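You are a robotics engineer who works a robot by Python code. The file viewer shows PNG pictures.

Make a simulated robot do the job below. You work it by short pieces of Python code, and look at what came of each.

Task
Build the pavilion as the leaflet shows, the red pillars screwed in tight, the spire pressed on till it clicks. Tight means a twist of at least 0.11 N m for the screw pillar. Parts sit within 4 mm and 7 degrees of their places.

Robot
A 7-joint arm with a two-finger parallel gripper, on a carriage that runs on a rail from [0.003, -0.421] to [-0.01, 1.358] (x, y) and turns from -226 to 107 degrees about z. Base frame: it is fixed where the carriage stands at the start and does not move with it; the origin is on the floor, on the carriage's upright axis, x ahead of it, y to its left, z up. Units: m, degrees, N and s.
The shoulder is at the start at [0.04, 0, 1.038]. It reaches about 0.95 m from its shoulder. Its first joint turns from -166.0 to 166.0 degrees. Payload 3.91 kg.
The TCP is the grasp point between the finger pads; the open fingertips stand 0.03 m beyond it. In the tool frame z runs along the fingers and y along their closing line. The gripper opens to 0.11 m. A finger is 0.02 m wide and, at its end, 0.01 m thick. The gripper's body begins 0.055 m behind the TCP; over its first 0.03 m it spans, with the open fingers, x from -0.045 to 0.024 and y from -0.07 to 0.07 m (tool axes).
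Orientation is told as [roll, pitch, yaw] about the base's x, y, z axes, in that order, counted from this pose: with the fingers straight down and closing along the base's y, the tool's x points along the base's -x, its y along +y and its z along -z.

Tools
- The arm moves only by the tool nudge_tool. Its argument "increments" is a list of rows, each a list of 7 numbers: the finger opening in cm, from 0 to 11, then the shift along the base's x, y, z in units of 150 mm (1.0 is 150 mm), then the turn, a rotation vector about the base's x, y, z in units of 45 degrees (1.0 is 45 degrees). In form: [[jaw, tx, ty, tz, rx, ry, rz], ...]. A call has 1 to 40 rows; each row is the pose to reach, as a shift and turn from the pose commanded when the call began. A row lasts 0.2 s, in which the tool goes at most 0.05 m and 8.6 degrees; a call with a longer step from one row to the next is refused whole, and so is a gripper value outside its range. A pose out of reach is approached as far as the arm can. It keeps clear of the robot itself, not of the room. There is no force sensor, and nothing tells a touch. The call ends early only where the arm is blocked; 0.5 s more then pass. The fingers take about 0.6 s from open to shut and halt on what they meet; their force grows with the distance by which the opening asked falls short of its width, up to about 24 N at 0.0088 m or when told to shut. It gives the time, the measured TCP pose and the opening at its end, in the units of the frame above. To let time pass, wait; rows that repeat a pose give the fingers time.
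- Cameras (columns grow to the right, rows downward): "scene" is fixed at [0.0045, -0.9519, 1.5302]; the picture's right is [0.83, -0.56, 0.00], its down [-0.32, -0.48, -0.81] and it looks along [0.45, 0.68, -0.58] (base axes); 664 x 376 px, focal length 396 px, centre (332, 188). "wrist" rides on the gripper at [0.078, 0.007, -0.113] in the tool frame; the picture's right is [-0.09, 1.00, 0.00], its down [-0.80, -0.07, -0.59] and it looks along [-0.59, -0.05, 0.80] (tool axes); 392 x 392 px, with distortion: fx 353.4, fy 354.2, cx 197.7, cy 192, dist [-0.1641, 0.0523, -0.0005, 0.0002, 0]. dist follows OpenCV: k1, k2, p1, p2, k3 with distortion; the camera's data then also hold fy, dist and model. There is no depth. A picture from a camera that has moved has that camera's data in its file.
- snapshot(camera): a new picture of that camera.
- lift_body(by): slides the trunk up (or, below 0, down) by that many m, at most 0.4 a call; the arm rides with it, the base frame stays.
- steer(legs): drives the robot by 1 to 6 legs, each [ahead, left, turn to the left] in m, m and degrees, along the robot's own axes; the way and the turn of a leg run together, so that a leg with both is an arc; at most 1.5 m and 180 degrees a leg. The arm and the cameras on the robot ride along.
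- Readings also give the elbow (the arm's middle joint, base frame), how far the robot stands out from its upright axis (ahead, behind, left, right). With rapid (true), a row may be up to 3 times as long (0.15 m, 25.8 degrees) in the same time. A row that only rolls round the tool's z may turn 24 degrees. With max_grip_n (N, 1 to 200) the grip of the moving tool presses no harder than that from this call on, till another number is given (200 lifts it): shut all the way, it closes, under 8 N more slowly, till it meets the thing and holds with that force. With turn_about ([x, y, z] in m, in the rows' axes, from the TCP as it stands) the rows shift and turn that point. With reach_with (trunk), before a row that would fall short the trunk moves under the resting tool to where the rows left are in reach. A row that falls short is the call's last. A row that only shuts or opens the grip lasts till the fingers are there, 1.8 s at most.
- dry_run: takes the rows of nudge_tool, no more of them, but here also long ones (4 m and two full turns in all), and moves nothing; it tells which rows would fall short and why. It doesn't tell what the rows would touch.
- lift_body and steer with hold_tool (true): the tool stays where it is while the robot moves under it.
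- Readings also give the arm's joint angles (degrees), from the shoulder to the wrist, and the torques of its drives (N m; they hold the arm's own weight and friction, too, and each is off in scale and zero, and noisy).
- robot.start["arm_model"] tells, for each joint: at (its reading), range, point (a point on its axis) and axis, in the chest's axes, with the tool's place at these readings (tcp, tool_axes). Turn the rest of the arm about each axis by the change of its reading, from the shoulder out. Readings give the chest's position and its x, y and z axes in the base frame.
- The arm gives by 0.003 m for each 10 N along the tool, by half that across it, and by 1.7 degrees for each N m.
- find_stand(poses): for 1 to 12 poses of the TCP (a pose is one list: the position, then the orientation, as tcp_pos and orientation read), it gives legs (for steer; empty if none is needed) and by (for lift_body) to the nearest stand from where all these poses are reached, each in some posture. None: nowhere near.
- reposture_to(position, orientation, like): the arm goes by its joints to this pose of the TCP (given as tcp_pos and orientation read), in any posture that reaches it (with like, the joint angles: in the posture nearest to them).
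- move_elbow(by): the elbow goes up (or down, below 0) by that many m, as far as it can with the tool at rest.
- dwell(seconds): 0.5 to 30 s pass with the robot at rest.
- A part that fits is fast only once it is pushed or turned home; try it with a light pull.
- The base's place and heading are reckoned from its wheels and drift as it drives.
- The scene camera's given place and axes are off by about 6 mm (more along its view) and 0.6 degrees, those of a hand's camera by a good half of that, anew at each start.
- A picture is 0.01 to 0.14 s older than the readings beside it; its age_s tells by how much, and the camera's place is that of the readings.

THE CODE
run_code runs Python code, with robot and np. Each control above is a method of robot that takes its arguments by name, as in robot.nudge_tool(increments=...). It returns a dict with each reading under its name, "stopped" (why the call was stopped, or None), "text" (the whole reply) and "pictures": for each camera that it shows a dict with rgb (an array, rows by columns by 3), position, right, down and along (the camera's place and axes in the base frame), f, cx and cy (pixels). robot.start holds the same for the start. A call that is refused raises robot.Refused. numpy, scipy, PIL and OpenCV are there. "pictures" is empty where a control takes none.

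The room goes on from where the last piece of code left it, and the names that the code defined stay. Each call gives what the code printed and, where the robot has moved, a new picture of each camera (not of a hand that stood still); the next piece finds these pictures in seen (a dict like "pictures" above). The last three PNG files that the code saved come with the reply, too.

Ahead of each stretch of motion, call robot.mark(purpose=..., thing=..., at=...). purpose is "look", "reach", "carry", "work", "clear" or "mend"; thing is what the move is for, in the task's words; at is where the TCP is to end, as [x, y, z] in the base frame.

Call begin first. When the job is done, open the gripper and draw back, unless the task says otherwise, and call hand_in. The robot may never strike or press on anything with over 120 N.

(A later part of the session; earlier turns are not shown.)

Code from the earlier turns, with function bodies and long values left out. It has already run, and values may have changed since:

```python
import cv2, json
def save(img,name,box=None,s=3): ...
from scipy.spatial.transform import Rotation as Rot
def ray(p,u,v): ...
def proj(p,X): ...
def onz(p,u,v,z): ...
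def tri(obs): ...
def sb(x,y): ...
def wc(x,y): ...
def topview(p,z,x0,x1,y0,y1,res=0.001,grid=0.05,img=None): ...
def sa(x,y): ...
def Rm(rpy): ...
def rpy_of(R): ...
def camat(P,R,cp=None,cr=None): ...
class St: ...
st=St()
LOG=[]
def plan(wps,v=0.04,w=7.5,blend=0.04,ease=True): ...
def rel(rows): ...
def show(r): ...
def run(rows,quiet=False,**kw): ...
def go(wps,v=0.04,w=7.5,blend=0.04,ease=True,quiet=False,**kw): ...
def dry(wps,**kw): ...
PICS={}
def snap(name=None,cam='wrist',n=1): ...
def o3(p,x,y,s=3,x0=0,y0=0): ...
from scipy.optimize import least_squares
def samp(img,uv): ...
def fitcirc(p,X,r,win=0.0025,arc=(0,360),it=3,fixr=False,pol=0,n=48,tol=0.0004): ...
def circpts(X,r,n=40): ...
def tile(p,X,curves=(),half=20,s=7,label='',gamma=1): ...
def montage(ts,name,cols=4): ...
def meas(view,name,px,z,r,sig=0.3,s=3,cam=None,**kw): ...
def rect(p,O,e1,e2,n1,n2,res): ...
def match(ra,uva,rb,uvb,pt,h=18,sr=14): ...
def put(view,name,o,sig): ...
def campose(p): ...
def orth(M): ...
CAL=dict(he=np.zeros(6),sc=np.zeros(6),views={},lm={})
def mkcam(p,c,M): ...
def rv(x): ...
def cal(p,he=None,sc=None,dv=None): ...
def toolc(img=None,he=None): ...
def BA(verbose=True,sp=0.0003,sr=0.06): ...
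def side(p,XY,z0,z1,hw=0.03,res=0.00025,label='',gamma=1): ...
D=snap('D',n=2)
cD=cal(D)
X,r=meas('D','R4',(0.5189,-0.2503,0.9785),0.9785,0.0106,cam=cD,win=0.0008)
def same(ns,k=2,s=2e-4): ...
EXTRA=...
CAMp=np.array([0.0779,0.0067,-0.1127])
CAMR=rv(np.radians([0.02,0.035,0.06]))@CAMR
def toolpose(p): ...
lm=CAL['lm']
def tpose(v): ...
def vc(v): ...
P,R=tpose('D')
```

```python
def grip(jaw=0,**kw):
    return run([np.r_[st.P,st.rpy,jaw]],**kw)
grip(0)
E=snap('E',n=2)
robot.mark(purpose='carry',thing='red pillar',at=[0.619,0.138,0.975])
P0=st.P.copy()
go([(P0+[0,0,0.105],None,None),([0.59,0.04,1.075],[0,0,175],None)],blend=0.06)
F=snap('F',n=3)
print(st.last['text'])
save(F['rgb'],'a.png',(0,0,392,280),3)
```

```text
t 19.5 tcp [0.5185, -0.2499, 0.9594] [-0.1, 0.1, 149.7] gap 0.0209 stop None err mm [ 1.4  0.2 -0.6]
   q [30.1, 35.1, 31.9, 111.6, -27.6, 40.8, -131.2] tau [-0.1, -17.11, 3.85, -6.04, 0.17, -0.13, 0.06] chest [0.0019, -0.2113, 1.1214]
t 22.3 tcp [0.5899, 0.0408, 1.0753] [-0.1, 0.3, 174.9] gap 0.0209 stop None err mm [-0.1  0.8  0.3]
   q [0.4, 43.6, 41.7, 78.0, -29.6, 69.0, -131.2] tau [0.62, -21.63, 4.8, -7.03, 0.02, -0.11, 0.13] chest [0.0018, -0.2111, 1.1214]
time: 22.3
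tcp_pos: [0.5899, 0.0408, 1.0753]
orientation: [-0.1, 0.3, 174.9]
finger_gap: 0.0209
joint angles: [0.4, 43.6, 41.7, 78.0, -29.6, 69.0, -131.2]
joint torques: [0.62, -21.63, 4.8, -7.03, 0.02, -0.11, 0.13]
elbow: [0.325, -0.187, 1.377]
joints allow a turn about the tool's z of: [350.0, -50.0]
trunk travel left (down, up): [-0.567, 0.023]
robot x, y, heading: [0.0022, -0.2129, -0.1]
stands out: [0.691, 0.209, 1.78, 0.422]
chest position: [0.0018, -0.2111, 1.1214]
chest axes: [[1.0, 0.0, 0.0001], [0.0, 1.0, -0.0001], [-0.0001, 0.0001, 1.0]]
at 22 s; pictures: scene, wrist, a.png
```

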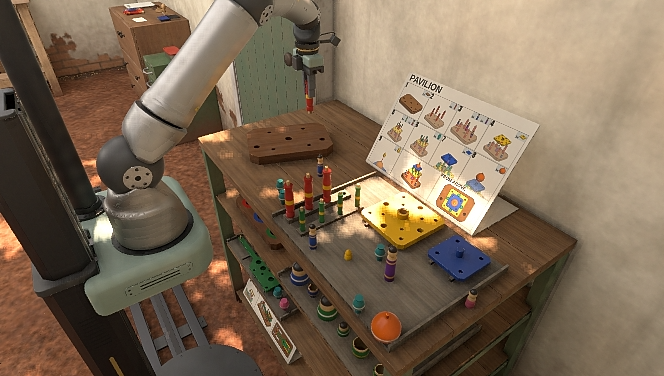

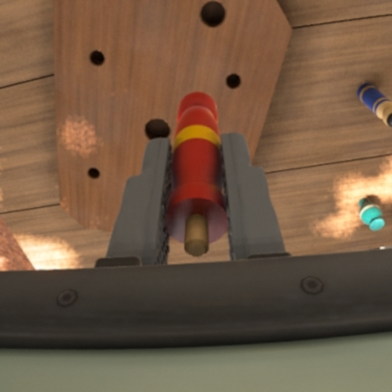

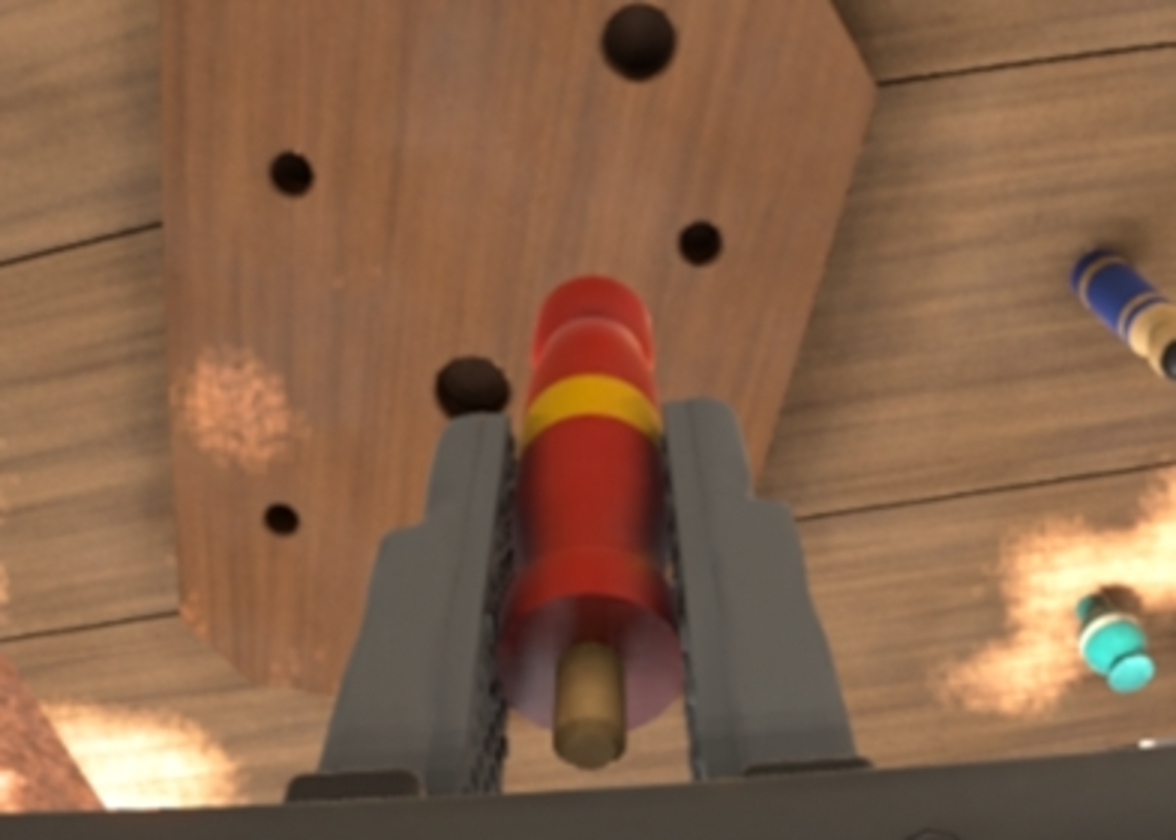

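```python
ts=[];cF=cal(F);ZB=0.886
for n,q,r in [('H1',(291,173),0.0052),('H3',(700,242),0.0052),('H2',(281,519),0.0052),('F1',(639,41),0.0088)]:
    meas('F',n,q,ZB,r,cam=cF,pol=1,win=0.002)
meas('F','HC',(472,387),ZB,0.0105,cam=cF,pol=1,win=0.002,arc=(-110,110),sig=0.6)
meas('F','T2',(1131,672),0.904,0.0082,cam=cF,win=0.0015)
for n,q in [('F2',(106,166)),('H4',(173,176)),('H2',(157,109)),('HC',(233,134)),('H3',(316,159)),('H1',(291,94)),('F1',(368,135))]: put('S0',n,sb(*q),0.5)
montage(ts,'a.png',6)
EXTRA.append(same(['H1','H2','H3','H4','HC','F1','F2']))
BA(sp=0.0005);lm=CAL['lm']
def inhand(p,z,r,xy=(0,0),**kw):
    c=toolc(p);X,r,rms,sh=fitcirc(c,[xy[0],xy[1],z],r,**kw);return X,r,rms,sh
for v in 'DEF':
    print(v,inhand(PICS[v],-0.0318,0.0038,win=0.0008),inhand(PICS[v],0.080,0.0106,win=0.0015,arc=(-75,75),fixr=True))
```

```text
F H1 [0.6063 0.1243 0.886 ] r 0.0061 rms 0.14 share 0.94
F H3 [0.5646 0.0139 0.886 ] r 0.0063 rms 0.20 share 1.00
F H2 [0.4957 0.166  0.886 ] r 0.0060 rms 0.16 share 1.00
F F1 [0.6225 0.0227 0.886 ] r 0.0098 rms 0.18 share 0.96
F HC [0.5305 0.0898 0.886 ] r 0.0116 rms 0.13 share 1.00
F T2 [ 0.3873 -0.1249  0.904 ] r 0.0087 rms 0.14 share 0.96
chi2 28.010761042801615 dof 74
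he mm [1.4712 0.4812 2.0913] +- [0.5429 0.4873 1.4193] deg [-0.1182  0.1701 -0.0903] +- [0.1117 0.1404 0.1334]
sc [-3.9419 -0.3283  1.7121] [-0.4992  0.2204 -0.5151] tip [0.026  0.0094]
BH1 [ 0.343  -0.3697  0.9346] [2.6 2.5 3.7]
BH2 [ 0.5279 -0.1142  0.9247] [1.  2.6 4. ]
F1 [0.6242 0.0228 0.8943] [0.6 0.6 2.5]
G1p [ 0.3495 -0.3126  0.9486] [1.5 2.1 1.7]
G3p [ 0.4617 -0.3105  0.9486] [0.5 0.4 1.7]
G4p [ 0.5177 -0.3101  0.9486] [0.4 0.3 1.7]
H1 [0.6082 0.1215 0.8943] [0.8 1.  2.5]
H2 [0.5006 0.1617 0.8943] [1.2 1.2 2.5]
H3 [0.568  0.0141 0.8943] [0.8 0.6 2.5]
HC [0.5345 0.0878 0.8943] [1.1 0.9 2.5]
PH [ 0.4296 -0.5422  0.9559] [2.8 2.  3.3]
R2 [ 0.4057 -0.2509  0.979 ] [0.5 0.4 1.6]
R2p [ 0.4054 -0.2508  0.9906] [0.5 0.5 1.6]
R3 [ 0.4617 -0.2505  0.979 ] [0.4 0.4 1.6]
R3p [ 0.4615 -0.2505  0.9906] [0.4 0.4 1.6]
R4 [ 0.5175 -0.2503  0.979 ] [0.3 0.3 1.6]
R4p [ 0.5173 -0.2503  0.9906] [0.4 0.4 1.6]
T1 [ 0.3699 -0.1731  0.9032] [0.6 0.6 1.8]
T2 [ 0.3877 -0.1257  0.9032] [0.6 0.7 1.8]
T3 [ 0.3234 -0.5715  0.911 ] [2.2 1.9 3.3]
T4 [ 0.447  -0.4879  0.911 ] [2.8 2.1 3.3]
tray [ 0.667  -0.2122  0.8728] [ 6.6  4.  12.7]
A [-0.13  0.09 -0.04] [-0.01  -0.001  0.003]
B [-0.41 -0.17  0.16] [ 0.003  0.015 -0.001]
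C [ 0.42 -0.    0.14] [-0.008  0.002  0.004]
D [-0.18 -0.02 -0.19] [ 0.01  -0.015  0.001]
F [ 0.15 -0.07 -0.08] [ 0.003 -0.011  0.014]
W0 [0.68 0.52 0.12] [ 0.001 -0.02   0.001]
leaf2 [ 0.01  0.16 -0.12] [ 0.021  0.007 -0.008]
tips [[0.1, 0.3], [0.5, 0.0], [-1.2, -0.1], [-0.9, 1.0]]
D (array([ 0.0003,  0.0006, -0.0318]), np.float64(0.0038247748283244134), 8.002003906997463e-05, np.float64(0.9791666666666666)) (array([-0.001 ,  0.0007,  0.08  ]), 0.0106, 0.00020280478881867678, np.float64(0.75))
E (array([ 0.0004, -0.0001, -0.0318]), np.float64(0.003816727985329784), 0.0001148868747419516, np.float64(0.9375)) (array([-0.0012,  0.0002,  0.08  ]), 0.0106, 0.00017748159298279845, np.float64(0.7708333333333334))
F (array([ 0.0004, -0.0001, -0.0318]), np.float64(0.0038444999172407594), 0.0001105672503768307, np.float64(0.9375)) (array([-0.0013,  0.0001,  0.08  ]), 0.0106, 0.00010743174512992737, np.float64(1.0))
at 22 s; pictures: a.png
```

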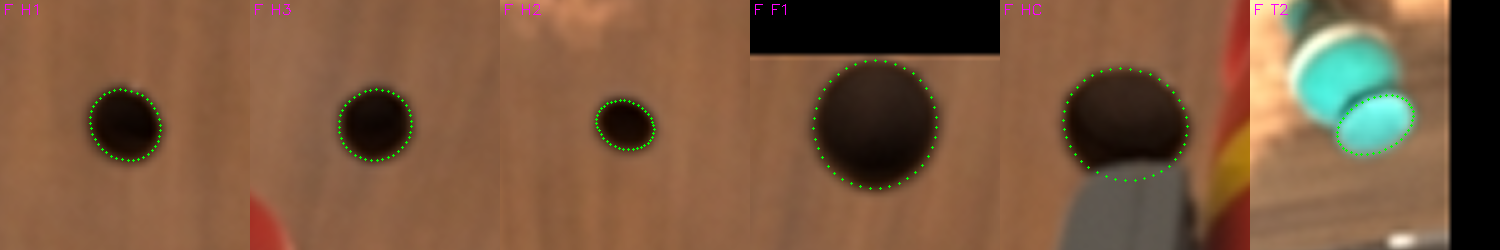

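```python
H=lm['H1']
go([([H[0],H[1],1.030],[0,0,205],None)])
print(st.last['text'].split('joints allow')[1].split('\n')[0] if 'joints allow' in st.last['text'] else '')
G=snap('G',n=3);SG=snap('SG','scene',n=4)
ts=[];cG=cal(G)
for n,r in [('H1',0.006),('H2',0.006),('H3',0.006),('F1',0.0095)]:
    uv=proj(cG,lm[n])[0];print(n,uv)
    if 8<uv[0]<384 and 8<uv[1]<250: meas('G',n,lm[n],0,r,cam=cG,pol=1,win=0.003)
montage(ts,'a.png',6)
montage([side(cal(SG),H,0.87,1.05,hw=0.04)],'b.png')
```

```text
t 24.3 tcp [0.6078, 0.1201, 1.0296] [0.2, 0.4, -155.2] gap 0.0209 stop None err mm [-0.4 -1.4 -0.4]
   q [-8.5, 55.6, 44.4, 65.3, -37.6, 72.3, -154.5] tau [-0.47, -23.79, 5.2, -7.42, 0.09, -0.05, 0.15] chest [0.002, -0.2111, 1.1214]
 a turn about the tool's z of: [360.0, -20.0]
H1 [195.1686  77.1004]
G H1 [0.6085 0.1229 0.8943] r 0.0061 rms 0.20 share 0.96
H2 [108.048  180.1912]
G H2 [0.5013 0.1629 0.8943] r 0.0058 rms 0.13 share 0.88
H3 [300.5792 166.5449]
G H3 [0.5683 0.0151 0.8943] r 0.0062 rms 0.14 share 0.83
F1 [326.1926 103.3534]
G F1 [0.6247 0.024  0.8943] r 0.0094 rms 0.13 share 0.96
at 24 s; pictures: scene, wrist, a.png, b.png
```

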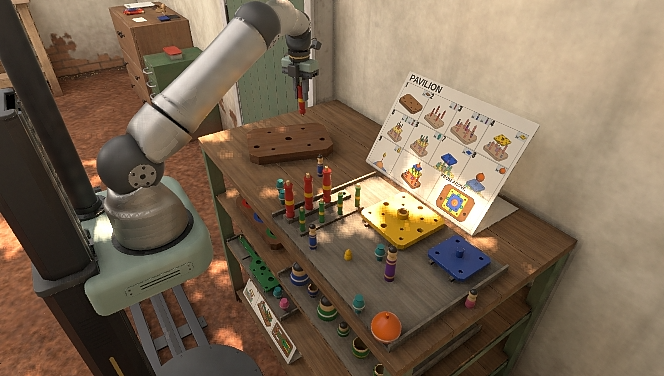

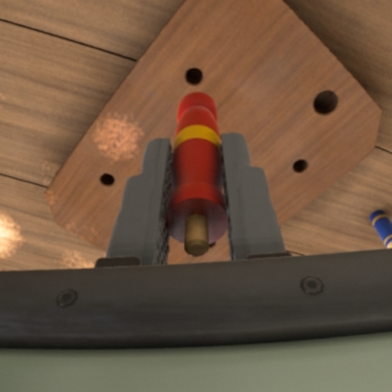

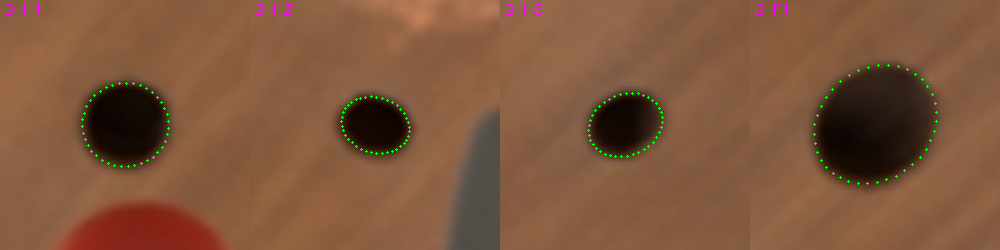

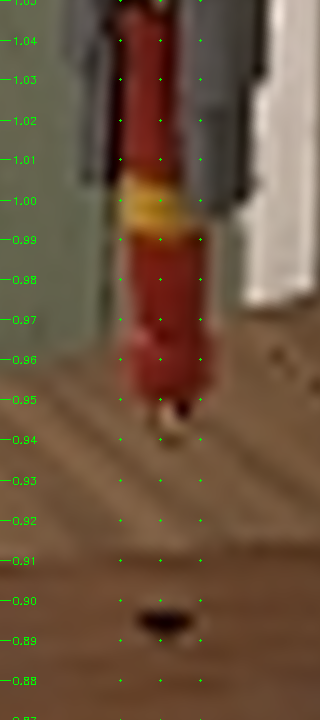

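```python
BA(False,sp=0.0005);lm=CAL['lm']
for n in ['H1','H2','H3','HC','F1']: print(n,lm[n],CAL['sd'][n]*1e3)
print(np.linalg.norm(lm['H1']-lm['H2']),np.linalg.norm(lm['H1']-lm['H3']))
P,R=tpose('G');print(P,rpy_of(R),P-st.P,R.T@(lm['H1']-P))
print(inhand(G,-0.0318,0.0038,win=0.0008),inhand(G,0.077,0.0106,win=0.0015,arc=(-75,75),fixr=True))
tip=P+R@np.array([0,0,0.089]);print('tip',tip,'hole-tip',lm['H1']-tip)
```

```text
chi2 30.255224250119063 dof 82
he mm [1.3846 0.6082 2.0681] +- [0.5271 0.4625 1.4162] deg [-0.0843  0.2063 -0.0697] +- [0.1045 0.1334 0.1166]
sc [-3.0656 -0.2979  3.2102] [-0.5817  0.2958 -0.4696] tip [0.026  0.0094]
tips [[0.1, 0.3], [0.5, 0.0], [-1.3, -0.1], [-0.9, 1.0]]
H1 [0.608  0.1225 0.8928] [0.5476 0.5168 1.9698]
H2 [0.5001 0.1629 0.8928] [0.8857 0.654  1.9636]
H3 [0.5676 0.0143 0.8928] [0.5833 0.5443 1.9594]
HC [0.534  0.0885 0.8928] [0.8781 0.7259 1.9605]
F1 [0.6242 0.0231 0.8928] [0.4701 0.5264 1.9627]
0.11522315831066948 0.11552851767808008
[0.6078 0.1205 1.0299] [   0.1882    0.385  -155.1562] [-0.0004 -0.001  -0.0001] [ 0.0001 -0.0022  0.1372]
(array([ 0.0003, -0.    , -0.0318]), np.float64(0.003834452149379329), 0.00011437815636771663, np.float64(0.8958333333333334)) (array([-0.0002,  0.0002,  0.077 ]), 0.0106, 0.00012565799751245994, np.float64(1.0))
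tip [0.6084 0.1205 0.9409] hole-tip [-0.0004  0.002  -0.0482]
at 24 s; pictures: none, as the robot has not moved
```

```python
def locate(p,names,radii,z=None,show_=False):
    """shift of the tool's assumed pose that fits the known holes; returns true P,R"""
    c=cal(p);P,R=p['_tp'];U=[];Xs=[]
    for n,r in zip(names,radii):
        X=CAL['lm'][n] if isinstance(n,str) else n
        uv=proj(c,X)[0]
        if not(10<uv[0]<382 and 10<uv[1]<245): continue
        Y,rr,rms,sh=fitcirc(c,X,r,pol=1,win=0.003)
        if show_: print('  ',n,np.round((Y-X)*1e3,2),round(rr*1e3,2),round(sh,2))
        if sh>0.75 and abs(rr-r)<0.0008: U.append(proj(c,Y)[0]);Xs.append(X)
    if not U: return P,R,0
    U=np.array(U);Xs=np.array(Xs)
    f=lambda d:np.r_[(proj(cal(p,dv=d),Xs)-U).ravel()/0.25,d[:3]/np.array([0.002,0.002,0.0006]),d[3:]/np.radians(0.07)]
    d=least_squares(f,np.zeros(6),x_scale=1e-3).x
    return P+d[:3],rv(d[3:])@R,len(U)
go([(st.P+[-0.0003,0.0018,-0.045],None,None)],v=0.03)
p=snap('G2',n=2)
P,R,k=locate(p,['H2','H3','F1'],[0.006,0.006,0.0095],show_=True)
tip=P+R@np.array([0,0,0.089]);print(k,P-st.P,rpy_of(R),'hole-tip',lm['H1']-tip)
```

```text
t 25.5 tcp [0.6085, 0.1232, 0.9859] [0.2, 0.4, -155.2] gap 0.0209 stop None err mm [ 0.6 -0.1  0.9]
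   q [-9.1, 58.6, 42.8, 66.7, -39.0, 68.0, -153.3] tau [-0.02, -24.39, 5.71, -6.33, 0.06, -0.08, 0.12] chest [0.0019, -0.2112, 1.1214]
   H2 [-0.07 -0.22  0.  ] 6.01 0.65
   H3 [ 0.19 -0.64  0.  ] 5.87 0.83
   F1 [ 0.23 -0.86  0.  ] 9.3 1.0
2 [0.0004 0.001  0.0005] [   0.1849    0.3777 -155.2202] hole-tip [-0.001  -0.0018 -0.0037]
at 26 s; pictures: scene, wrist
```

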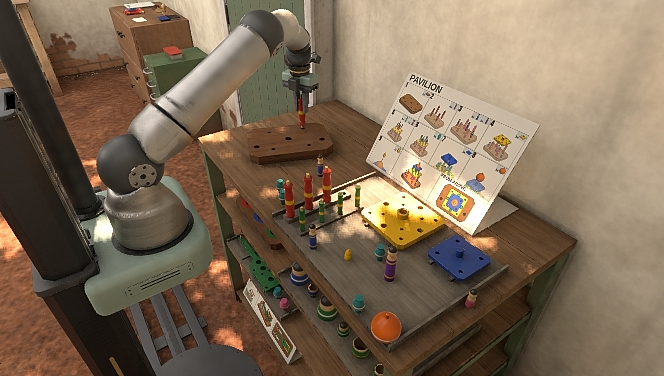

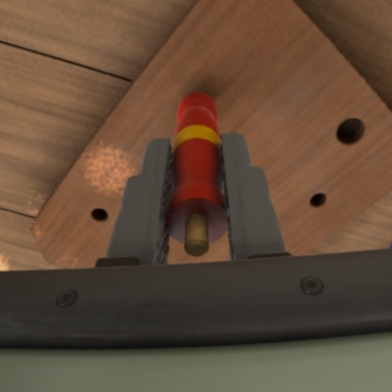

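```python
ts=[];c=cal(PICS['G2'])
for n,r in [('H2',0.006),('H3',0.006),('F1',0.0095)]: meas('G2',n,lm[n],0,r,cam=c,pol=1,win=0.003)
BA(False,sp=0.0006);lm=CAL['lm']
for n in ['H1','H2','H3','HC','F1']: print(n,lm[n],CAL['sd'][n]*1e3)
for v in ['A','B','C','D','F','G','G2']:
    p=PICS[v];c,M=campose(p);P1=c-orth(M)@CAMR.T@CAMp
    print(v,'true-cmd',np.round((tpose(v)[0]-p['cmdP'])*1e3,1),'tcp-cmd',np.round((p['tcp']-p['cmdP'])*1e3,1),'cam-cmd',np.round((P1-p['cmdP'])*1e3,1),np.round(rpy_of(tpose(v)[1])-p['cmdrpy'],2))
P,R=tpose('G2');tip=P+R@np.array([0,0,0.089]);print('hole-tip',lm['H1']-tip)
SG2=snap('SG2','scene',n=4)
montage(ts+[cv2.resize(side(cal(SG2),lm['H1'],0.87,0.93,hw=0.03),(250,250))],'a.png')
```

```text
G2 H2 [0.5    0.1627 0.8928] r 0.0060 rms 0.10 share 0.65
G2 H3 [0.5678 0.0136 0.8928] r 0.0059 rms 0.18 share 0.83
G2 F1 [0.6245 0.0223 0.8928] r 0.0093 rms 0.15 share 1.00
chi2 30.43076008481381 dof 88
he mm [1.3876 0.6176 1.9829] +- [0.5313 0.4663 1.4821] deg [-0.0771  0.1907 -0.0575] +- [0.1046 0.1351 0.1168]
sc [-3.6695 -0.4994  2.3509] [-0.5281  0.2507 -0.4939] tip [0.0259 0.0094]
tips [[0.1, 0.3], [0.5, 0.0], [-1.2, -0.2], [-0.8, 1.0]]
H1 [0.6082 0.1224 0.8935] [0.5367 0.4866 1.9191]
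H2 [0.5005 0.1627 0.8935] [0.8497 0.5668 1.9113]
H3 [0.5679 0.0144 0.8935] [0.5628 0.5648 1.9053]
HC [0.5344 0.0885 0.8936] [0.8596 0.718  1.9053]
F1 [0.6244 0.0231 0.8936] [0.4549 0.5446 1.9053]
A true-cmd [0.1 0.6 0. ] tcp-cmd [0.9 1.7 0.2] cam-cmd [ 0.  -0.4  0.1] [-0.1   0.11 -0.16]
B true-cmd [-0.3 -0.2 -0.6] tcp-cmd [ 0.1 -0.6 -0.5] cam-cmd [ 0.5  0.6 -2.1] [-0.04  0.31 -0.01]
C true-cmd [ 0.  -0.4  0.4] tcp-cmd [-0.2 -1.3  0.6] cam-cmd [-1.1  0.2  0.1] [ 0.22  0.14 -0.27]
D true-cmd [ 0.7  0.4 -1.1] tcp-cmd [ 1.5  0.3 -0.7] cam-cmd [ 0.7  0.9 -1.6] [-0.1   0.06 -0.33]
F true-cmd [0.4 1.  0.4] tcp-cmd [-0.1  0.8  0.3] cam-cmd [0.1 1.7 0.8] [-0.1   0.33 -0.04]
G true-cmd [-0.3 -1.2  0.1] tcp-cmd [-0.4 -1.4 -0.4] cam-cmd [-0.5 -1.1  0.3] [   0.19    0.39 -360.16]
G2 true-cmd [0.4 0.4 0.3] tcp-cmd [ 0.6 -0.1  0.9] cam-cmd [1.5 0.9 0.8] [   0.18    0.38 -360.23]
hole-tip [-0.0007 -0.0014 -0.0028]
at 26 s; pictures: a.png
```

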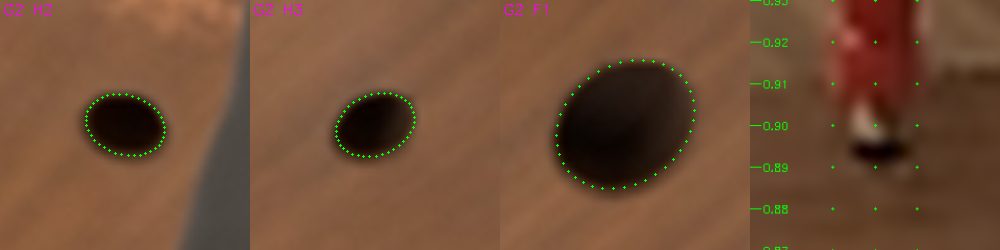

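```python
robot.mark(purpose='work',thing='red pillar',at=[0.608,0.1224,0.971])
P0=st.P.copy()
go([(P0+[-0.0005,-0.001,-0.002],None,None),(P0+[-0.0005,-0.001,-0.008],None,None)],v=0.004,blend=0.001)
p=snap('G3',n=2)
P,R,k=locate(p,['H2','H3','F1'],[0.006,0.006,0.0095],show_=True)
tip=P+R@np.array([0,0,0.089]);print(k,P-st.P,rpy_of(R),'hole-tip',lm['H1']-tip)
print(inhand(p,-0.0318,0.0038,win=0.0008),inhand(p,0.077,0.0106,win=0.0015,arc=(-75,75),fixr=True))
s=snap(None,'scene',n=3);montage([side(cal(s),lm['H1'],0.87,0.96,hw=0.03)],'a.png')
```

```text
t 26.8 tcp [0.6086, 0.1222, 0.9794] [0.0, 0.2, -155.2] gap 0.0209 stop None err mm [ 1.2 -0.1  2.4]
   q [-9.0, 59.1, 42.7, 66.9, -39.1, 67.5, -153.3] tau [-0.39, -21.14, 5.39, -5.77, 0.23, -0.02, 0.05] chest [0.0017, -0.2114, 1.1215]
   H2 [-0.56  0.01  0.  ] 6.4 0.88
   H3 [0.98 0.89 0.  ] 5.87 0.79
   F1 [0.63 1.02 0.  ] 9.33 0.9
3 [0.0006 0.     0.0017] [   0.096     0.2956 -155.3603] hole-tip [-0.0002 -0.0001  0.0038]
(array([ 0.0003,  0.    , -0.0318]), np.float64(0.0038733659574585653), 0.0001293320582486239, np.float64(0.9583333333333334)) (array([-0.0003,  0.0001,  0.077 ]), 0.0106, 0.00014720084447282576, np.float64(0.9375))
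at 27 s; pictures: scene, wrist, a.png
```

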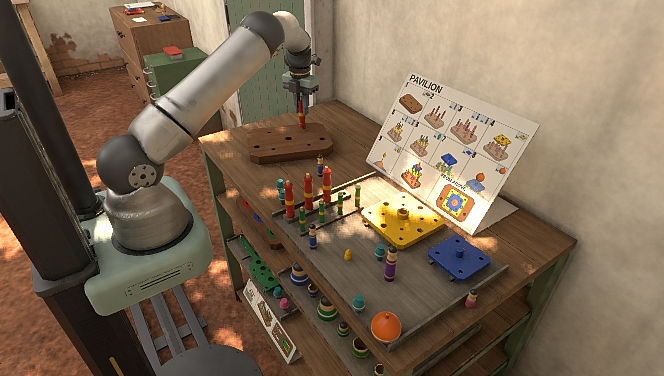

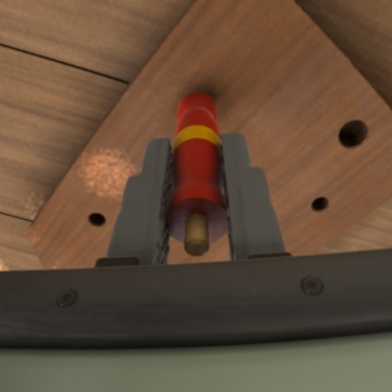

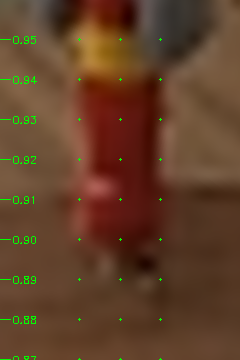

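```python
def turn(d,dz=0,jaw=None,**kw):
    return go([(st.P+[0,0,dz],st.rpy+[0,0,d],jaw)],w=20 if dz==0 else 8,**kw)
def check(name=None):
    p=snap(name,n=1)
    P,R,k=locate(p,['H1','H2','H3','F1','HC'],[0.006,0.006,0.006,0.0095,0.0113],show_=True)
    print('  n',k,'true-cmd',np.round((P-st.P)*1e3,1),'z',round(P[2],4),'peg',np.round(inhand(p,-0.0318,0.0038,win=0.0012)[0]*1e3,2))
    return p
turn(-150);p=check('T1')
```

```text
t 29.2 tcp [0.6092, 0.1225, 0.9779] [-0.1, 0.1, 55.1] gap 0.0209 stop None err mm [1.8 0.2 0.9]
   q [-24.1, 53.0, 12.1, 66.3, -11.2, 61.9, -18.3] tau [-0.82, -22.94, 1.81, -4.93, 0.37, 1.3, 0.18] chest [0.0037, -0.2102, 1.123]
   H1 [ 0.54 -0.96  0.  ] 7.5 0.38
  n 0 true-cmd [ 1.  -0.   0.9] z 0.9779 peg [  0.51  -0.02 -31.8 ]
at 29 s; pictures: scene, wrist
```

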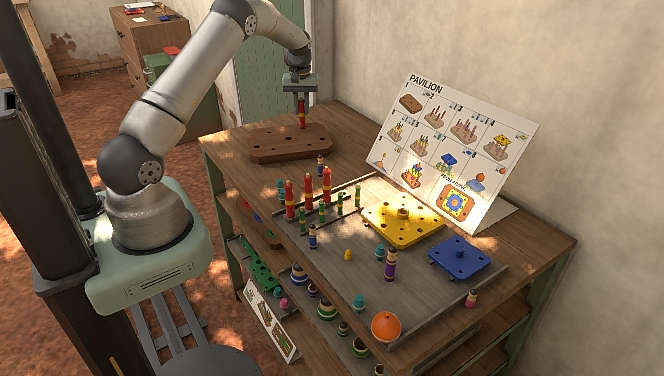

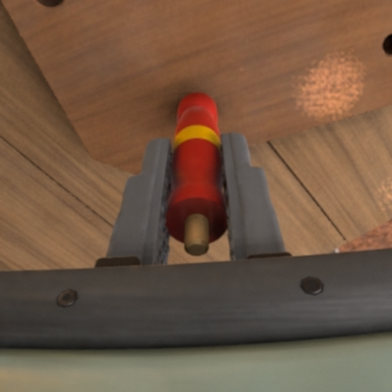

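```python
SREF=PICS['SG']
def basemove(ref=None):
    ref=SREF if ref is None else ref
    s=snap(None,'scene',n=4);c=cal(s);c0=cal(ref);out=[]
    a=cv2.cvtColor(ref['rgb'],cv2.COLOR_RGB2GRAY).astype(np.float32);b=cv2.cvtColor(s['rgb'],cv2.COLOR_RGB2GRAY).astype(np.float32)
    for n,(u,v) in [('F2',sb(106,166)[1:]),('F1',sb(368,135)[1:]),('HC',sb(233,134)[1:]),('H4',sb(173,176)[1:])]:
        def cen(g):
            i,j=int(round(u)),int(round(v));w=g[j-3:j+4,i-5:i+6];w=np.maximum(np.median(w)*0.85-w,0)
            yy,xx=np.mgrid[j-3:j+4,i-5:i+6];return (xx*w).sum()/w.sum(),(yy*w).sum()/w.sum()
        out.append((n,np.round((onz(c,*cen(b),0.8935)-onz(c,*cen(a),0.8935))[:2]*1e3,1).tolist()))
    print('base shift mm',out)
    return s
basemove()
def turn(d,dz=0,dxy=(0,0),jaw=None,w=20,**kw):
    wp=[(st.P+[dxy[0],dxy[1],dz],st.rpy+[0,0,d],jaw)]
    try: return go(wp,w=w,**kw)
    except robot.Refused as e:
        print('refused',e);return go(wp,w=8.3,**kw)
turn(-180,-0.002,(0.0006,0));p=check('T2');basemove();print(st.last['text'])
```

```text
base shift mm [('F2', [0.5, -0.1]), ('F1', [0.7, 0.6]), ('HC', [0.3, 0.4]), ('H4', [0.1, -0.3])]
t 31.9 tcp [0.6084, 0.1224, 0.9768] [0.0, 0.2, -125.3] gap 0.0209 stop None err mm [0.4 0.1 1.8]
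   q [-44.1, 54.9, -26.1, 66.9, 23.9, 63.0, 142.4] tau [-0.3, -23.05, -2.77, -6.77, 0.3, -0.16, 0.12] chest [0.0022, -0.2093, 1.1226]
   H1 [-2.02 -1.58  0.  ] 4.78 0.33
   H2 [-0.57 -0.07  0.  ] 6.5 0.77
   H3 [-0.59 -0.03  0.  ] 6.15 0.35
   F1 [0.15 0.75 0.  ] 9.32 0.85
   HC [ 0.62 -3.15  0.  ] 10.29 0.4
  n 2 true-cmd [ 0.3 -0.2  0.9] z 0.9759 peg [  0.41   0.01 -31.8 ]
base shift mm [('F2', [0.2, 0.2]), ('F1', [0.6, 0.5]), ('HC', [0.4, 0.4]), ('H4', [0.5, -0.4])]
time: 31.9
tcp_pos: [0.6084, 0.1224, 0.9768]
orientation: [0.0, 0.2, -125.3]
finger_gap: 0.0209
joint angles: [-44.1, 54.9, -26.1, 66.9, 23.9, 63.0, 142.4]
joint torques: [-0.3, -23.05, -2.77, -6.77, 0.3, -0.16, 0.12]
elbow: [0.289, 0.0087, 1.3122]
joints allow a turn about the tool's z of: [40.0, -350.0]
trunk travel left (down, up): [-0.567, 0.023]
robot x, y, heading: [0.0022, -0.213, -0.1]
stands out: [0.681, 0.209, 1.78, 0.422]
chest position: [0.0022, -0.2093, 1.1226]
chest axes: [[1.0, 0.0, 0.0001], [0.0, 1.0, 0.0], [-0.0001, 0.0, 1.0]]
at 32 s; pictures: scene, wrist
```

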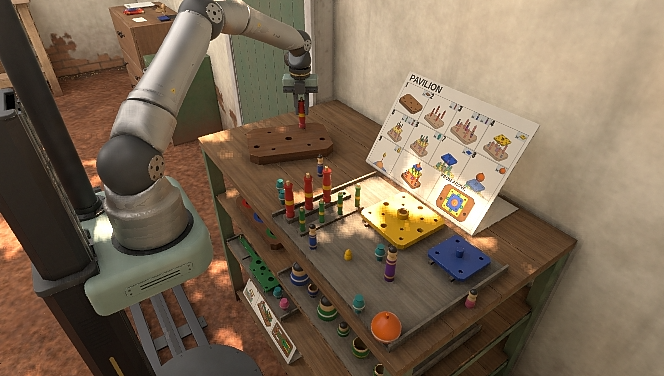

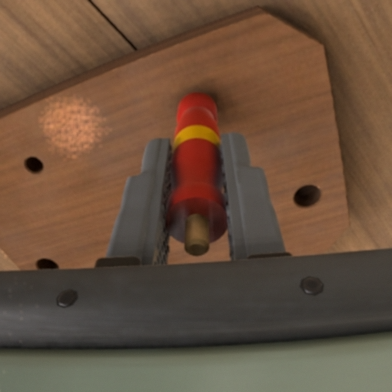

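```python
def rewind(yaw,jaw=3.3,dz=0,dxy=(0,0),gn=12):
    rows=[np.r_[st.P,st.rpy,jaw]]
    j=st.jaw;st.jaw=jaw
    rr=plan([(st.P+[dxy[0],dxy[1],dz],[0,0,yaw],jaw)],w=22);st.jaw=j
    run(rows+list(rr),quiet=True)
    return grip(0,max_grip_n=gn)
def pegz(p,z0=-0.0318):
    # height of the peg top in the hand, if the pillar is on the tool axis
    X,r,rms,sh=inhand(p,z0,0.0038,win=0.002);c=toolc(p);o=c['position'];d=X-o;Y=o+d*(0.0003-o[0])/d[0];return Y,r,sh
rewind(208,dz=0.001)
p=snap('T3');print(pegz(p))
turn(-200,-0.0018);p=snap('T4');print(pegz(p))
```

```text
t 37.0 tcp [0.6082, 0.1215, 0.9749] [0.2, 0.2, -152.0] gap 0.0211 stop None err mm [ 0.2 -0.8 -1.1]
   q [-9.1, 59.2, 42.3, 67.4, -39.1, 66.8, -156.4] tau [0.63, -24.15, 5.4, -6.38, 0.1, -0.03, 0.07] chest [0.0023, -0.2092, 1.1226]
(array([ 0.0003,  0.    , -0.0335]), np.float64(0.004031639503129131), np.float64(0.9583333333333334))
t 40.0 tcp [0.6108, 0.1228, 0.9724] [0.0, 0.0, 7.7] gap 0.0212 stop None err mm [ 2.8  0.5 -1.8]
   q [-29.1, 52.9, 2.4, 66.4, -2.2, 60.8, 23.9] tau [-1.77, -26.38, 1.51, -8.02, 0.45, 0.32, 0.23] chest [0.0039, -0.2099, 1.1202]
(array([ 0.0003, -0.    , -0.0335]), np.float64(0.0040745215762706425), np.float64(0.8333333333333334))
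at 40 s; pictures: scene, wrist
```

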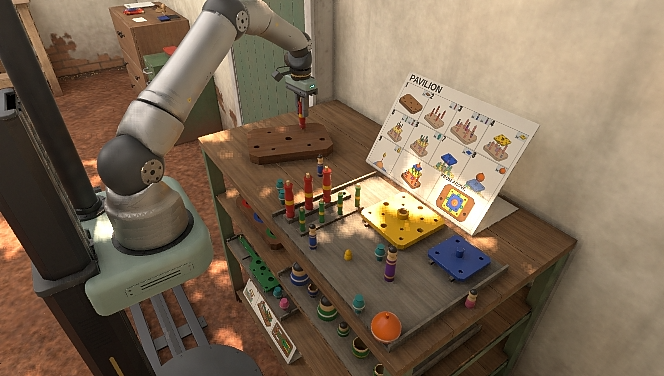

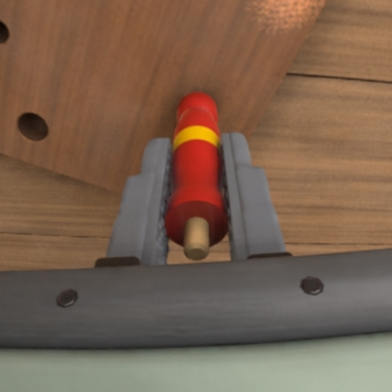

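```python
def pillar_inhand(p,z0=-0.0318,verbose=True):
    c=toolc(p);o=c['position']
    X1,r1,_,s1=inhand(p,z0,0.00384,win=0.002,fixr=False)
    X2,r2,_,s2=inhand(p,z0+0.1088,0.0106,win=0.0025,arc=(-75,75),fixr=True)
    U=np.r_[proj(c,X1),proj(c,X2)]
    f=lambda q:(proj(c,np.array([[q[0]+0.0003,q[1],q[2]],[q[0]-0.0003,q[1]+0.0001,q[2]+0.1088]]))-U).ravel()
    s=least_squares(f,[0,0,z0],x_scale=1e-3)
    if verbose: print('  in hand mm',np.round(s.x*1e3,2),'res',np.round(s.fun,2),'shares',round(s1,2),round(s2,2))
    return s.x
for v in ['G3','T1','T2','T3','T4']:
    q=pillar_inhand(PICS[v]);P,R=toolpose(PICS[v]);c,M=campose(PICS[v]);P=(c-R@CAMp+PICS[v]['tcp'])/2
    print(v,'peg top world',P+R@q)
basemove();
p=PICS['T4'];P,R,k=locate(p,['F1'],[0.0095],show_=True);print(P)
```

```text
in hand mm [ -0.03   0.01 -31.73] res [-0.   -0.    0.01  0.  ] shares 0.92 0.94
G3 peg top world [0.6083 0.1228 1.011 ]
  in hand mm [ -0.21  -0.07 -31.4 ] res [-0.01 -0.    0.02  0.  ] shares 0.71 1.0
T1 peg top world [0.6091 0.1226 1.0099]
  in hand mm [ -0.1   -0.04 -31.59] res [-0.14 -0.    0.25  0.  ] shares 0.85 0.94
T2 peg top world [0.608  0.1222 1.0078]
  in hand mm [  0.99   0.05 -34.45] res [-0.25 -0.    0.46  0.  ] shares 0.96 0.96
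T3 peg top world [0.6089 0.1228 1.0091]
  in hand mm [  1.38   0.09 -34.86] res [-0.02 -0.    0.04  0.  ] shares 0.83 1.0
T4 peg top world [0.6088 0.1223 1.0074]
base shift mm [('F2', [-0.2, -0.3]), ('F1', [0.1, 0.1]), ('HC', [0.0, 0.0]), ('H4', [0.4, 0.1])]
   F1 [ 0.31 -0.48  0.  ] 9.47 1.0
[0.6091 0.1228 0.9731]
at 40 s; pictures: none, as the robot has not moved
```

```python
PITCH=0.003
def screw(d,AX,off=(0,0),dz=None,w=21,**kw):
    dz=PITCH*d/360 if dz is None else dz
    rows=plan([(st.P+[0,0,dz],st.rpy+[0,0,d],None)],w=w)
    n=len(rows);e0=None
    for i,r in enumerate(rows):
        tgt=np.array(AX[:2])-(Rm(r[3:6])@np.r_[off[0],off[1],0])[:2]
        if e0 is None: e0=st.P[:2]-(np.array(AX[:2])-(Rm(st.rpy)@np.r_[off[0],off[1],0])[:2])
        r[:2]=tgt+e0*max(0,1-(i+1)/min(4,n))
    return run(rows,**kw)
def state(name=None,z0=-0.033):
    p=snap(name,n=2);q=pillar_inhand(p,z0);P,R=toolpose(p);c,M=campose(p);P=(c-R@CAMp+p['tcp'])/2
    W=P+R@q;print('  peg top world',W);return q,W
AX=np.array([0.6087,0.1225])
screw(-150,AX,(0.0013,0),dz=-0.0022);q,W=state('T5')
rewind(208,dxy=AX-st.P[:2]+[0.0003,0.0005]);q,W=state('T6')
```

```text
t 42.4 tcp [0.6076, 0.1212, 0.9719] [0.0, 0.4, -142.3] gap 0.0212 stop None err mm [-0.1 -0.5 -0.1]
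   q [-45.7, 55.6, -29.1, 67.6, 26.8, 62.9, 157.7] tau [-1.85, -24.3, -2.34, -7.2, 0.55, 0.28, 0.16] chest [0.0036, -0.2101, 1.1203]
  in hand mm [  0.91   0.02 -34.35] res [ 0.  0. -0. -0.] shares 0.94 0.9
  peg top world [0.6081 0.1225 1.006 ]
t 48.3 tcp [0.6091, 0.1225, 0.9708] [0.2, 0.3, -152.3] gap 0.0213 stop None err mm [ 0.1 -0.5 -1.2]
   q [-9.3, 59.8, 42.4, 66.6, -39.5, 67.2, -156.2] tau [-0.86, -24.16, 6.89, -5.53, 0.65, -0.06, 0.09] chest [0.0036, -0.21, 1.1202]
  in hand mm [ -3.21   0.01 -30.82] res [-0.38 -0.    0.67  0.  ] shares 0.56 0.92
  peg top world [0.6064 0.1217 1.0012]
at 48 s; pictures: scene, wrist
```

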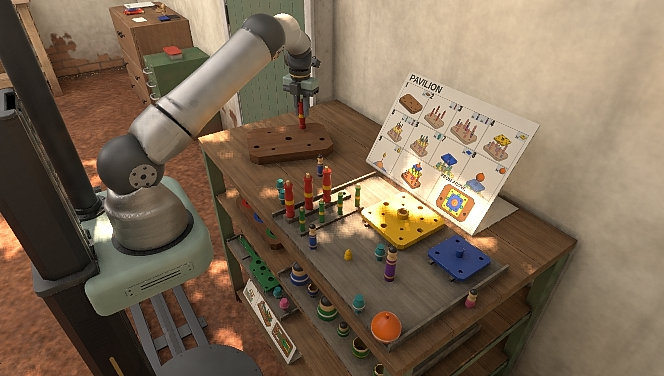

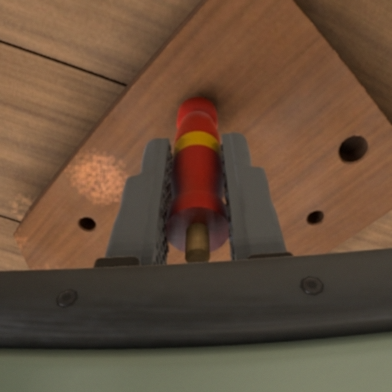

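```python
p=PICS['T6'];P,R,k=locate(p,['H2','H3','F1'],[0.006,0.006,0.0095],show_=True);print(P,R.T@(lm['H1']-P))
c=toolc(p);ts=[]
X,r,_,s=inhand(p,-0.035,0.00384,xy=(-0.001,0),win=0.0012);print(X,r,s);ts.append(tile(c,X,[circpts(X,r)],half=40,s=6))
X,r,_,s=inhand(p,-0.0234,0.0106,xy=(-0.001,0),win=0.0012);print(X,r,s);ts.append(tile(c,X,[circpts(X,r)],half=40,s=6))
X,r,_,s=inhand(p,0.074,0.0106,win=0.0025,arc=(-75,75),fixr=True);print(X,r,s);ts.append(tile(c,X,[circpts(X,r)],half=40,s=6))
s=basemove()
ts+=[cv2.resize(side(cal(q),lm['H1'],0.88,0.94,hw=0.03),(480,480)) for q in (PICS['SG2'],s)]
montage(ts,'a.png',3)
```

```text
H2 [-0.35  0.12  0.  ] 5.89 0.73
   H3 [-0.04  0.25  0.  ] 5.84 0.81
   F1 [-0.23  0.11  0.  ] 9.31 0.94
[0.6095 0.1231 0.9712] [-0.0017 -0.0002  0.0777]
[-0.0007  0.0002 -0.035 ] 0.003801496190624742 0.6666666666666666
[-0.0007  0.0001 -0.0234] 0.010670264238698818 0.8333333333333334
[-0.0018 -0.0001  0.074 ] 0.0106 0.9791666666666666
base shift mm [('F2', [-0.3, -0.3]), ('F1', [-0.1, 0.5]), ('HC', [0.2, 0.0]), ('H4', [0.4, 0.1])]
at 48 s; pictures: a.png
```

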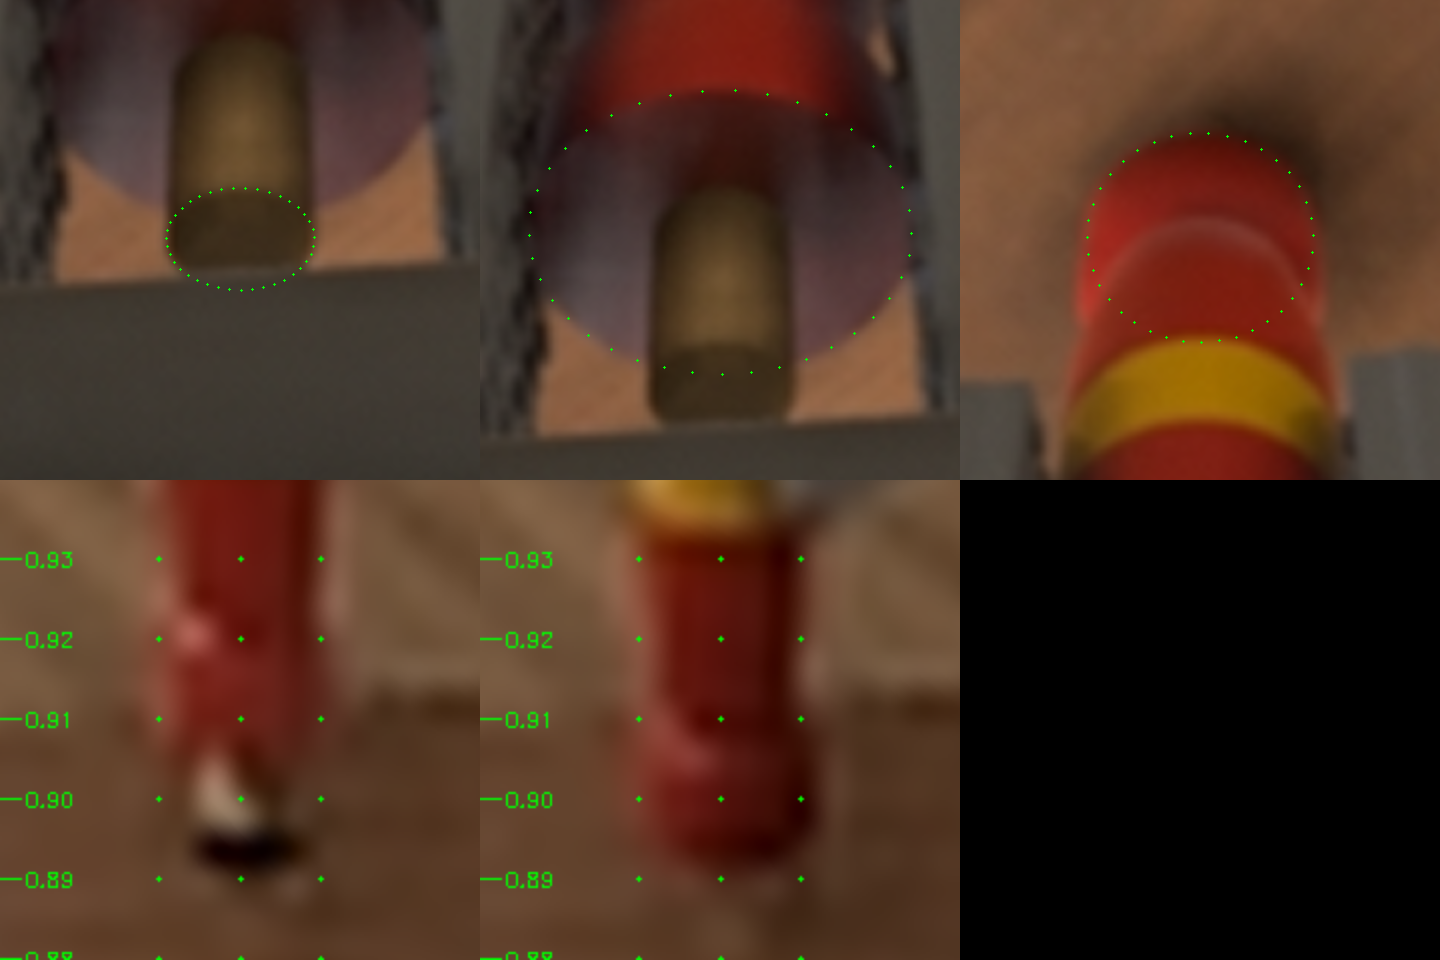

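```python
def pillar_inhand(p,z0=-0.022,verbose=True):
    c=toolc(p);best=None
    for dz in (0,-0.002,0.002,-0.004,0.004):
        a=inhand(p,z0+dz,0.0106,win=0.0012,fixr=True)
        if best is None or a[3]>best[3]: best=a
        if a[3]>0.85: break
    X1,r1,_,s1=best
    X2,r2,_,s2=inhand(p,X1[2]+0.0972,0.0106,win=0.003,arc=(-75,75),fixr=True)
    U=np.r_[proj(c,X1),proj(c,X2)]
    f=lambda q:(proj(c,np.array([[q[0]+0.0003,q[1],q[2]],[q[0]-0.0003,q[1]+0.0001,q[2]+0.0972]]))-U).ravel()
    s=least_squares(f,[0,0,z0],x_scale=1e-3)
    if verbose: print('  in hand mm',np.round(s.x*1e3,2),'shares',round(s1,2),round(s2,2))
    return s.x
def state(name=None,z0=-0.022):
    p=snap(name,n=1);q=pillar_inhand(p,z0,False);P,R=toolpose(p);c,M=campose(p);P=(c-R@CAMp+p['tcp'])/2
    W=P+R@q;print('  in hand',np.round(q*1e3,2),'shoulder world',W);return q,W
for v in ['G3','T2','T3','T5','T6']: pillar_inhand(PICS[v])
def baseshift(n=2):
    s=snap(None,'scene',n=n);c=cal(s)
    a=cv2.cvtColor(SREF['rgb'],cv2.COLOR_RGB2GRAY).astype(np.float32);b=cv2.cvtColor(s['rgb'],cv2.COLOR_RGB2GRAY).astype(np.float32);out=[]
    for (u,v) in [sb(106,166)[1:],sb(368,135)[1:]]:
        def cen(g):
            i,j=int(round(u)),int(round(v));w=g[j-3:j+4,i-5:i+6];w=np.maximum(np.median(w)*0.85-w,0)
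            yy,xx=np.mgrid[j-3:j+4,i-5:i+6];return (xx*w).sum()/w.sum(),(yy*w).sum()/w.sum()
        out+=list((onz(c,*cen(b),0.8935)-onz(c,*cen(a),0.8935))[:2]*1e3)
    return np.round(out,1)
AX=np.array([0.6082,0.1223]);off=(-0.0012,0)
for i in range(8):
    r=screw(-43,AX,off,quiet=True)
    b=baseshift();t7=r['joint torques'][6]
    print(st.rpy[2],r['orientation'],r['tcp_pos'],r['joint torques'],b);q,W=state('U%d'%i)
    if t7>0.28 or np.abs(b[:2]).max()>2: break
```

```text
in hand mm [ -0.27   0.07 -19.85] shares 0.71 1.0
  in hand mm [ -0.26  -0.05 -19.59] shares 0.83 0.94
  in hand mm [  0.55  -0.08 -22.06] shares 0.62 1.0
  in hand mm [  0.71  -0.06 -22.36] shares 0.81 0.9
  in hand mm [ -1.99  -0.04 -22.36] shares 0.83 0.98
165.0 [-0.1, 0.2, 164.7] [0.6107, 0.1216, 0.9725] [-0.13, -25.65, 4.62, -6.97, 0.3, 0.47, 0.06] [-0.4 -0.5  0.1  0.4]
  in hand [ -2.16  -0.09 -22.34] shoulder world [0.608  0.1224 0.9942]
122.0 [0.0, 0.1, 121.9] [0.6095, 0.121, 0.9708] [0.18, -25.01, 3.16, -7.13, -0.03, -0.02, 0.13] [-0.3 -0.4  0.2  0.3]
  in hand [ -1.96  -0.03 -22.38] shoulder world [0.608  0.1231 0.9928]
79.0 [0.0, 0.2, 79.0] [0.6083, 0.1219, 0.9706] [0.37, -26.12, 2.44, -7.78, 0.02, 0.26, 0.21] [-0.2 -0.4  0.1  0.3]
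  in hand [ -1.86  -0.03 -22.48] shoulder world [0.6085 0.123  0.993 ]
36.0 [0.2, 0.2, 36.0] [0.6078, 0.121, 0.9712] [-0.36, -25.39, 1.54, -8.85, 0.26, -0.11, 0.15] [-0.3 -0.6  0.1  0.2]
  in hand [ -2.02  -0.01 -22.28] shoulder world [0.6092 0.123  0.9926]
-7.0 [0.1, 0.1, -7.6] [0.6079, 0.1219, 0.9689] [-1.83, -24.74, 1.2, -7.75, 0.59, 0.24, 0.13] [-0.3 -0.6  0.1  0.4]
  in hand [ -1.93   0.02 -22.37] shoulder world [0.6088 0.122  0.9912]
-50.0 [0.1, 0.1, -50.1] [0.6083, 0.1224, 0.9687] [0.74, -27.8, -0.99, -8.79, 0.02, 0.35, 0.08] [-0.2 -0.4  0.1  0.3]
  in hand [ -2.05  -0.07 -22.21] shoulder world [0.6092 0.1212 0.9909]
-93.0 [0.1, 0.4, -93.4] [0.6093, 0.1242, 0.97] [0.0, -25.88, -2.54, -7.81, 0.03, 0.4, 0.14] [-0.2 -0.4  0.1  0.4]
  in hand [ -1.97  -0.05 -22.24] shoulder world [0.6086 0.1223 0.9915]
-136.0 [0.0, 0.2, -136.0] [0.6092, 0.1218, 0.9691] [-0.71, -26.19, -3.32, -8.8, 0.24, -0.04, 0.11] [ 0.2 -0.3 -0.  -0.7]
  in hand [ -2.12  -0.   -22.07] shoulder world [0.6077 0.1215 0.9907]
at 60 s; pictures: scene, wrist
```

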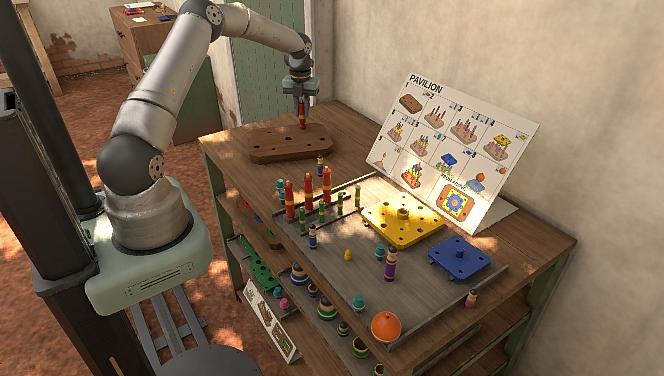

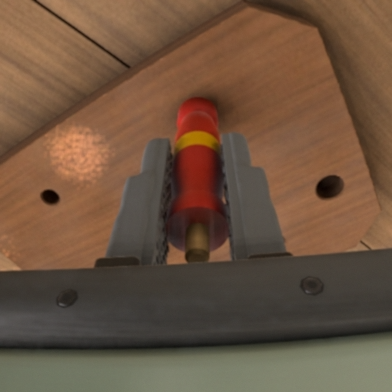

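```python
AX=np.array([0.6085,0.1224])
rewind(100,dxy=AX-st.P[:2]);q,W=state('V')
off=q[:2]
for i in range(6):
    r=screw(-30,AX,off,quiet=True,dz=-0.0004)
    b=baseshift();t7=r['joint torques'][6]
    print(st.rpy[2],r['orientation'],r['tcp_pos'],r['joint torques'],b);q,W=state('V%d'%i)
    if t7>0.24 or np.abs(b[:2]).max()>2: break
```

```text
t 64.8 tcp [0.6092, 0.1218, 0.9687] [0.1, 0.3, 99.7] gap 0.0214 stop None err mm [ 0.7 -0.6 -0.4]
   q [-18.9, 55.0, 21.9, 66.7, -20.6, 62.1, -57.7] tau [-0.38, -23.81, 3.06, -7.69, 0.16, 0.12, 0.07] chest [0.0011, -0.2101, 1.1222]
  in hand [ -0.72  -0.04 -22.05] shoulder world [0.6082 0.1225 0.9904]
70.0 [0.0, 0.2, 69.6] [0.6101, 0.1215, 0.9683] [-0.37, -23.79, 1.96, -7.24, 0.21, 0.55, 0.15] [-0.2 -0.5 -0.5 -0.4]
  in hand [ -0.59  -0.13 -22.19] shoulder world [0.6095 0.1226 0.9903]
40.0 [-0.1, 0.2, 39.9] [0.6097, 0.121, 0.9684] [-1.78, -23.26, 2.37, -6.56, 0.63, 0.09, 0.29] [-0.2 -0.3 -0.7 -0.3]
  in hand [ -0.94  -0.03 -22.46] shoulder world [0.6092 0.1225 0.9907]
at 67 s; pictures: scene, wrist
```

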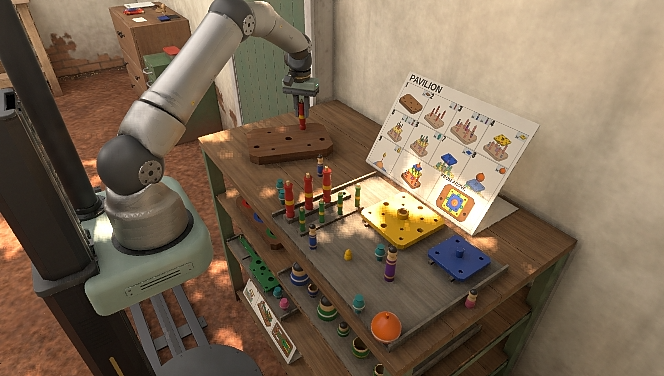

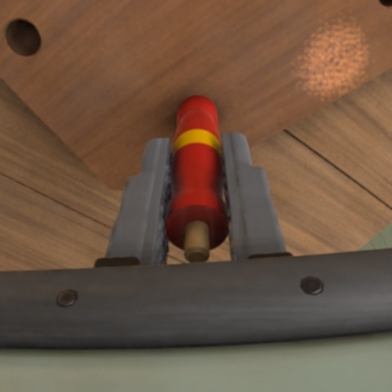

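```python
def tau7(n=5):
    a=[]
    for i in range(n):
        r=robot.dwell(seconds=0.5);a.append(r['joint torques'][6])
    st.last=r;print('tau7',a,'mean %.3f'%np.mean(a));return np.mean(a)
tau7(6);show(st.last)
idle=[l[2]['joint torques'][6] for l in LOG[:-1]];print(np.mean(idle),np.std(idle),len(idle))
```

```text
tau7 [0.17, 0.11, 0.21, 0.15, 0.13, 0.19] mean 0.160
t 70.3 tcp [0.6097, 0.121, 0.9684] [-0.1, 0.1, 39.5] gap 0.0211 stop None err mm [ 1.8 -1.   0.1]
   q [-25.5, 53.3, 9.2, 67.0, -8.6, 60.4, -4.3] tau [-1.6, -23.5, 2.87, -6.79, 0.55, 0.18, 0.19] chest [0.0011, -0.2103, 1.1222]
0.12275862068965517 0.046896551724137925 29
at 70 s; pictures: scene, wrist
```

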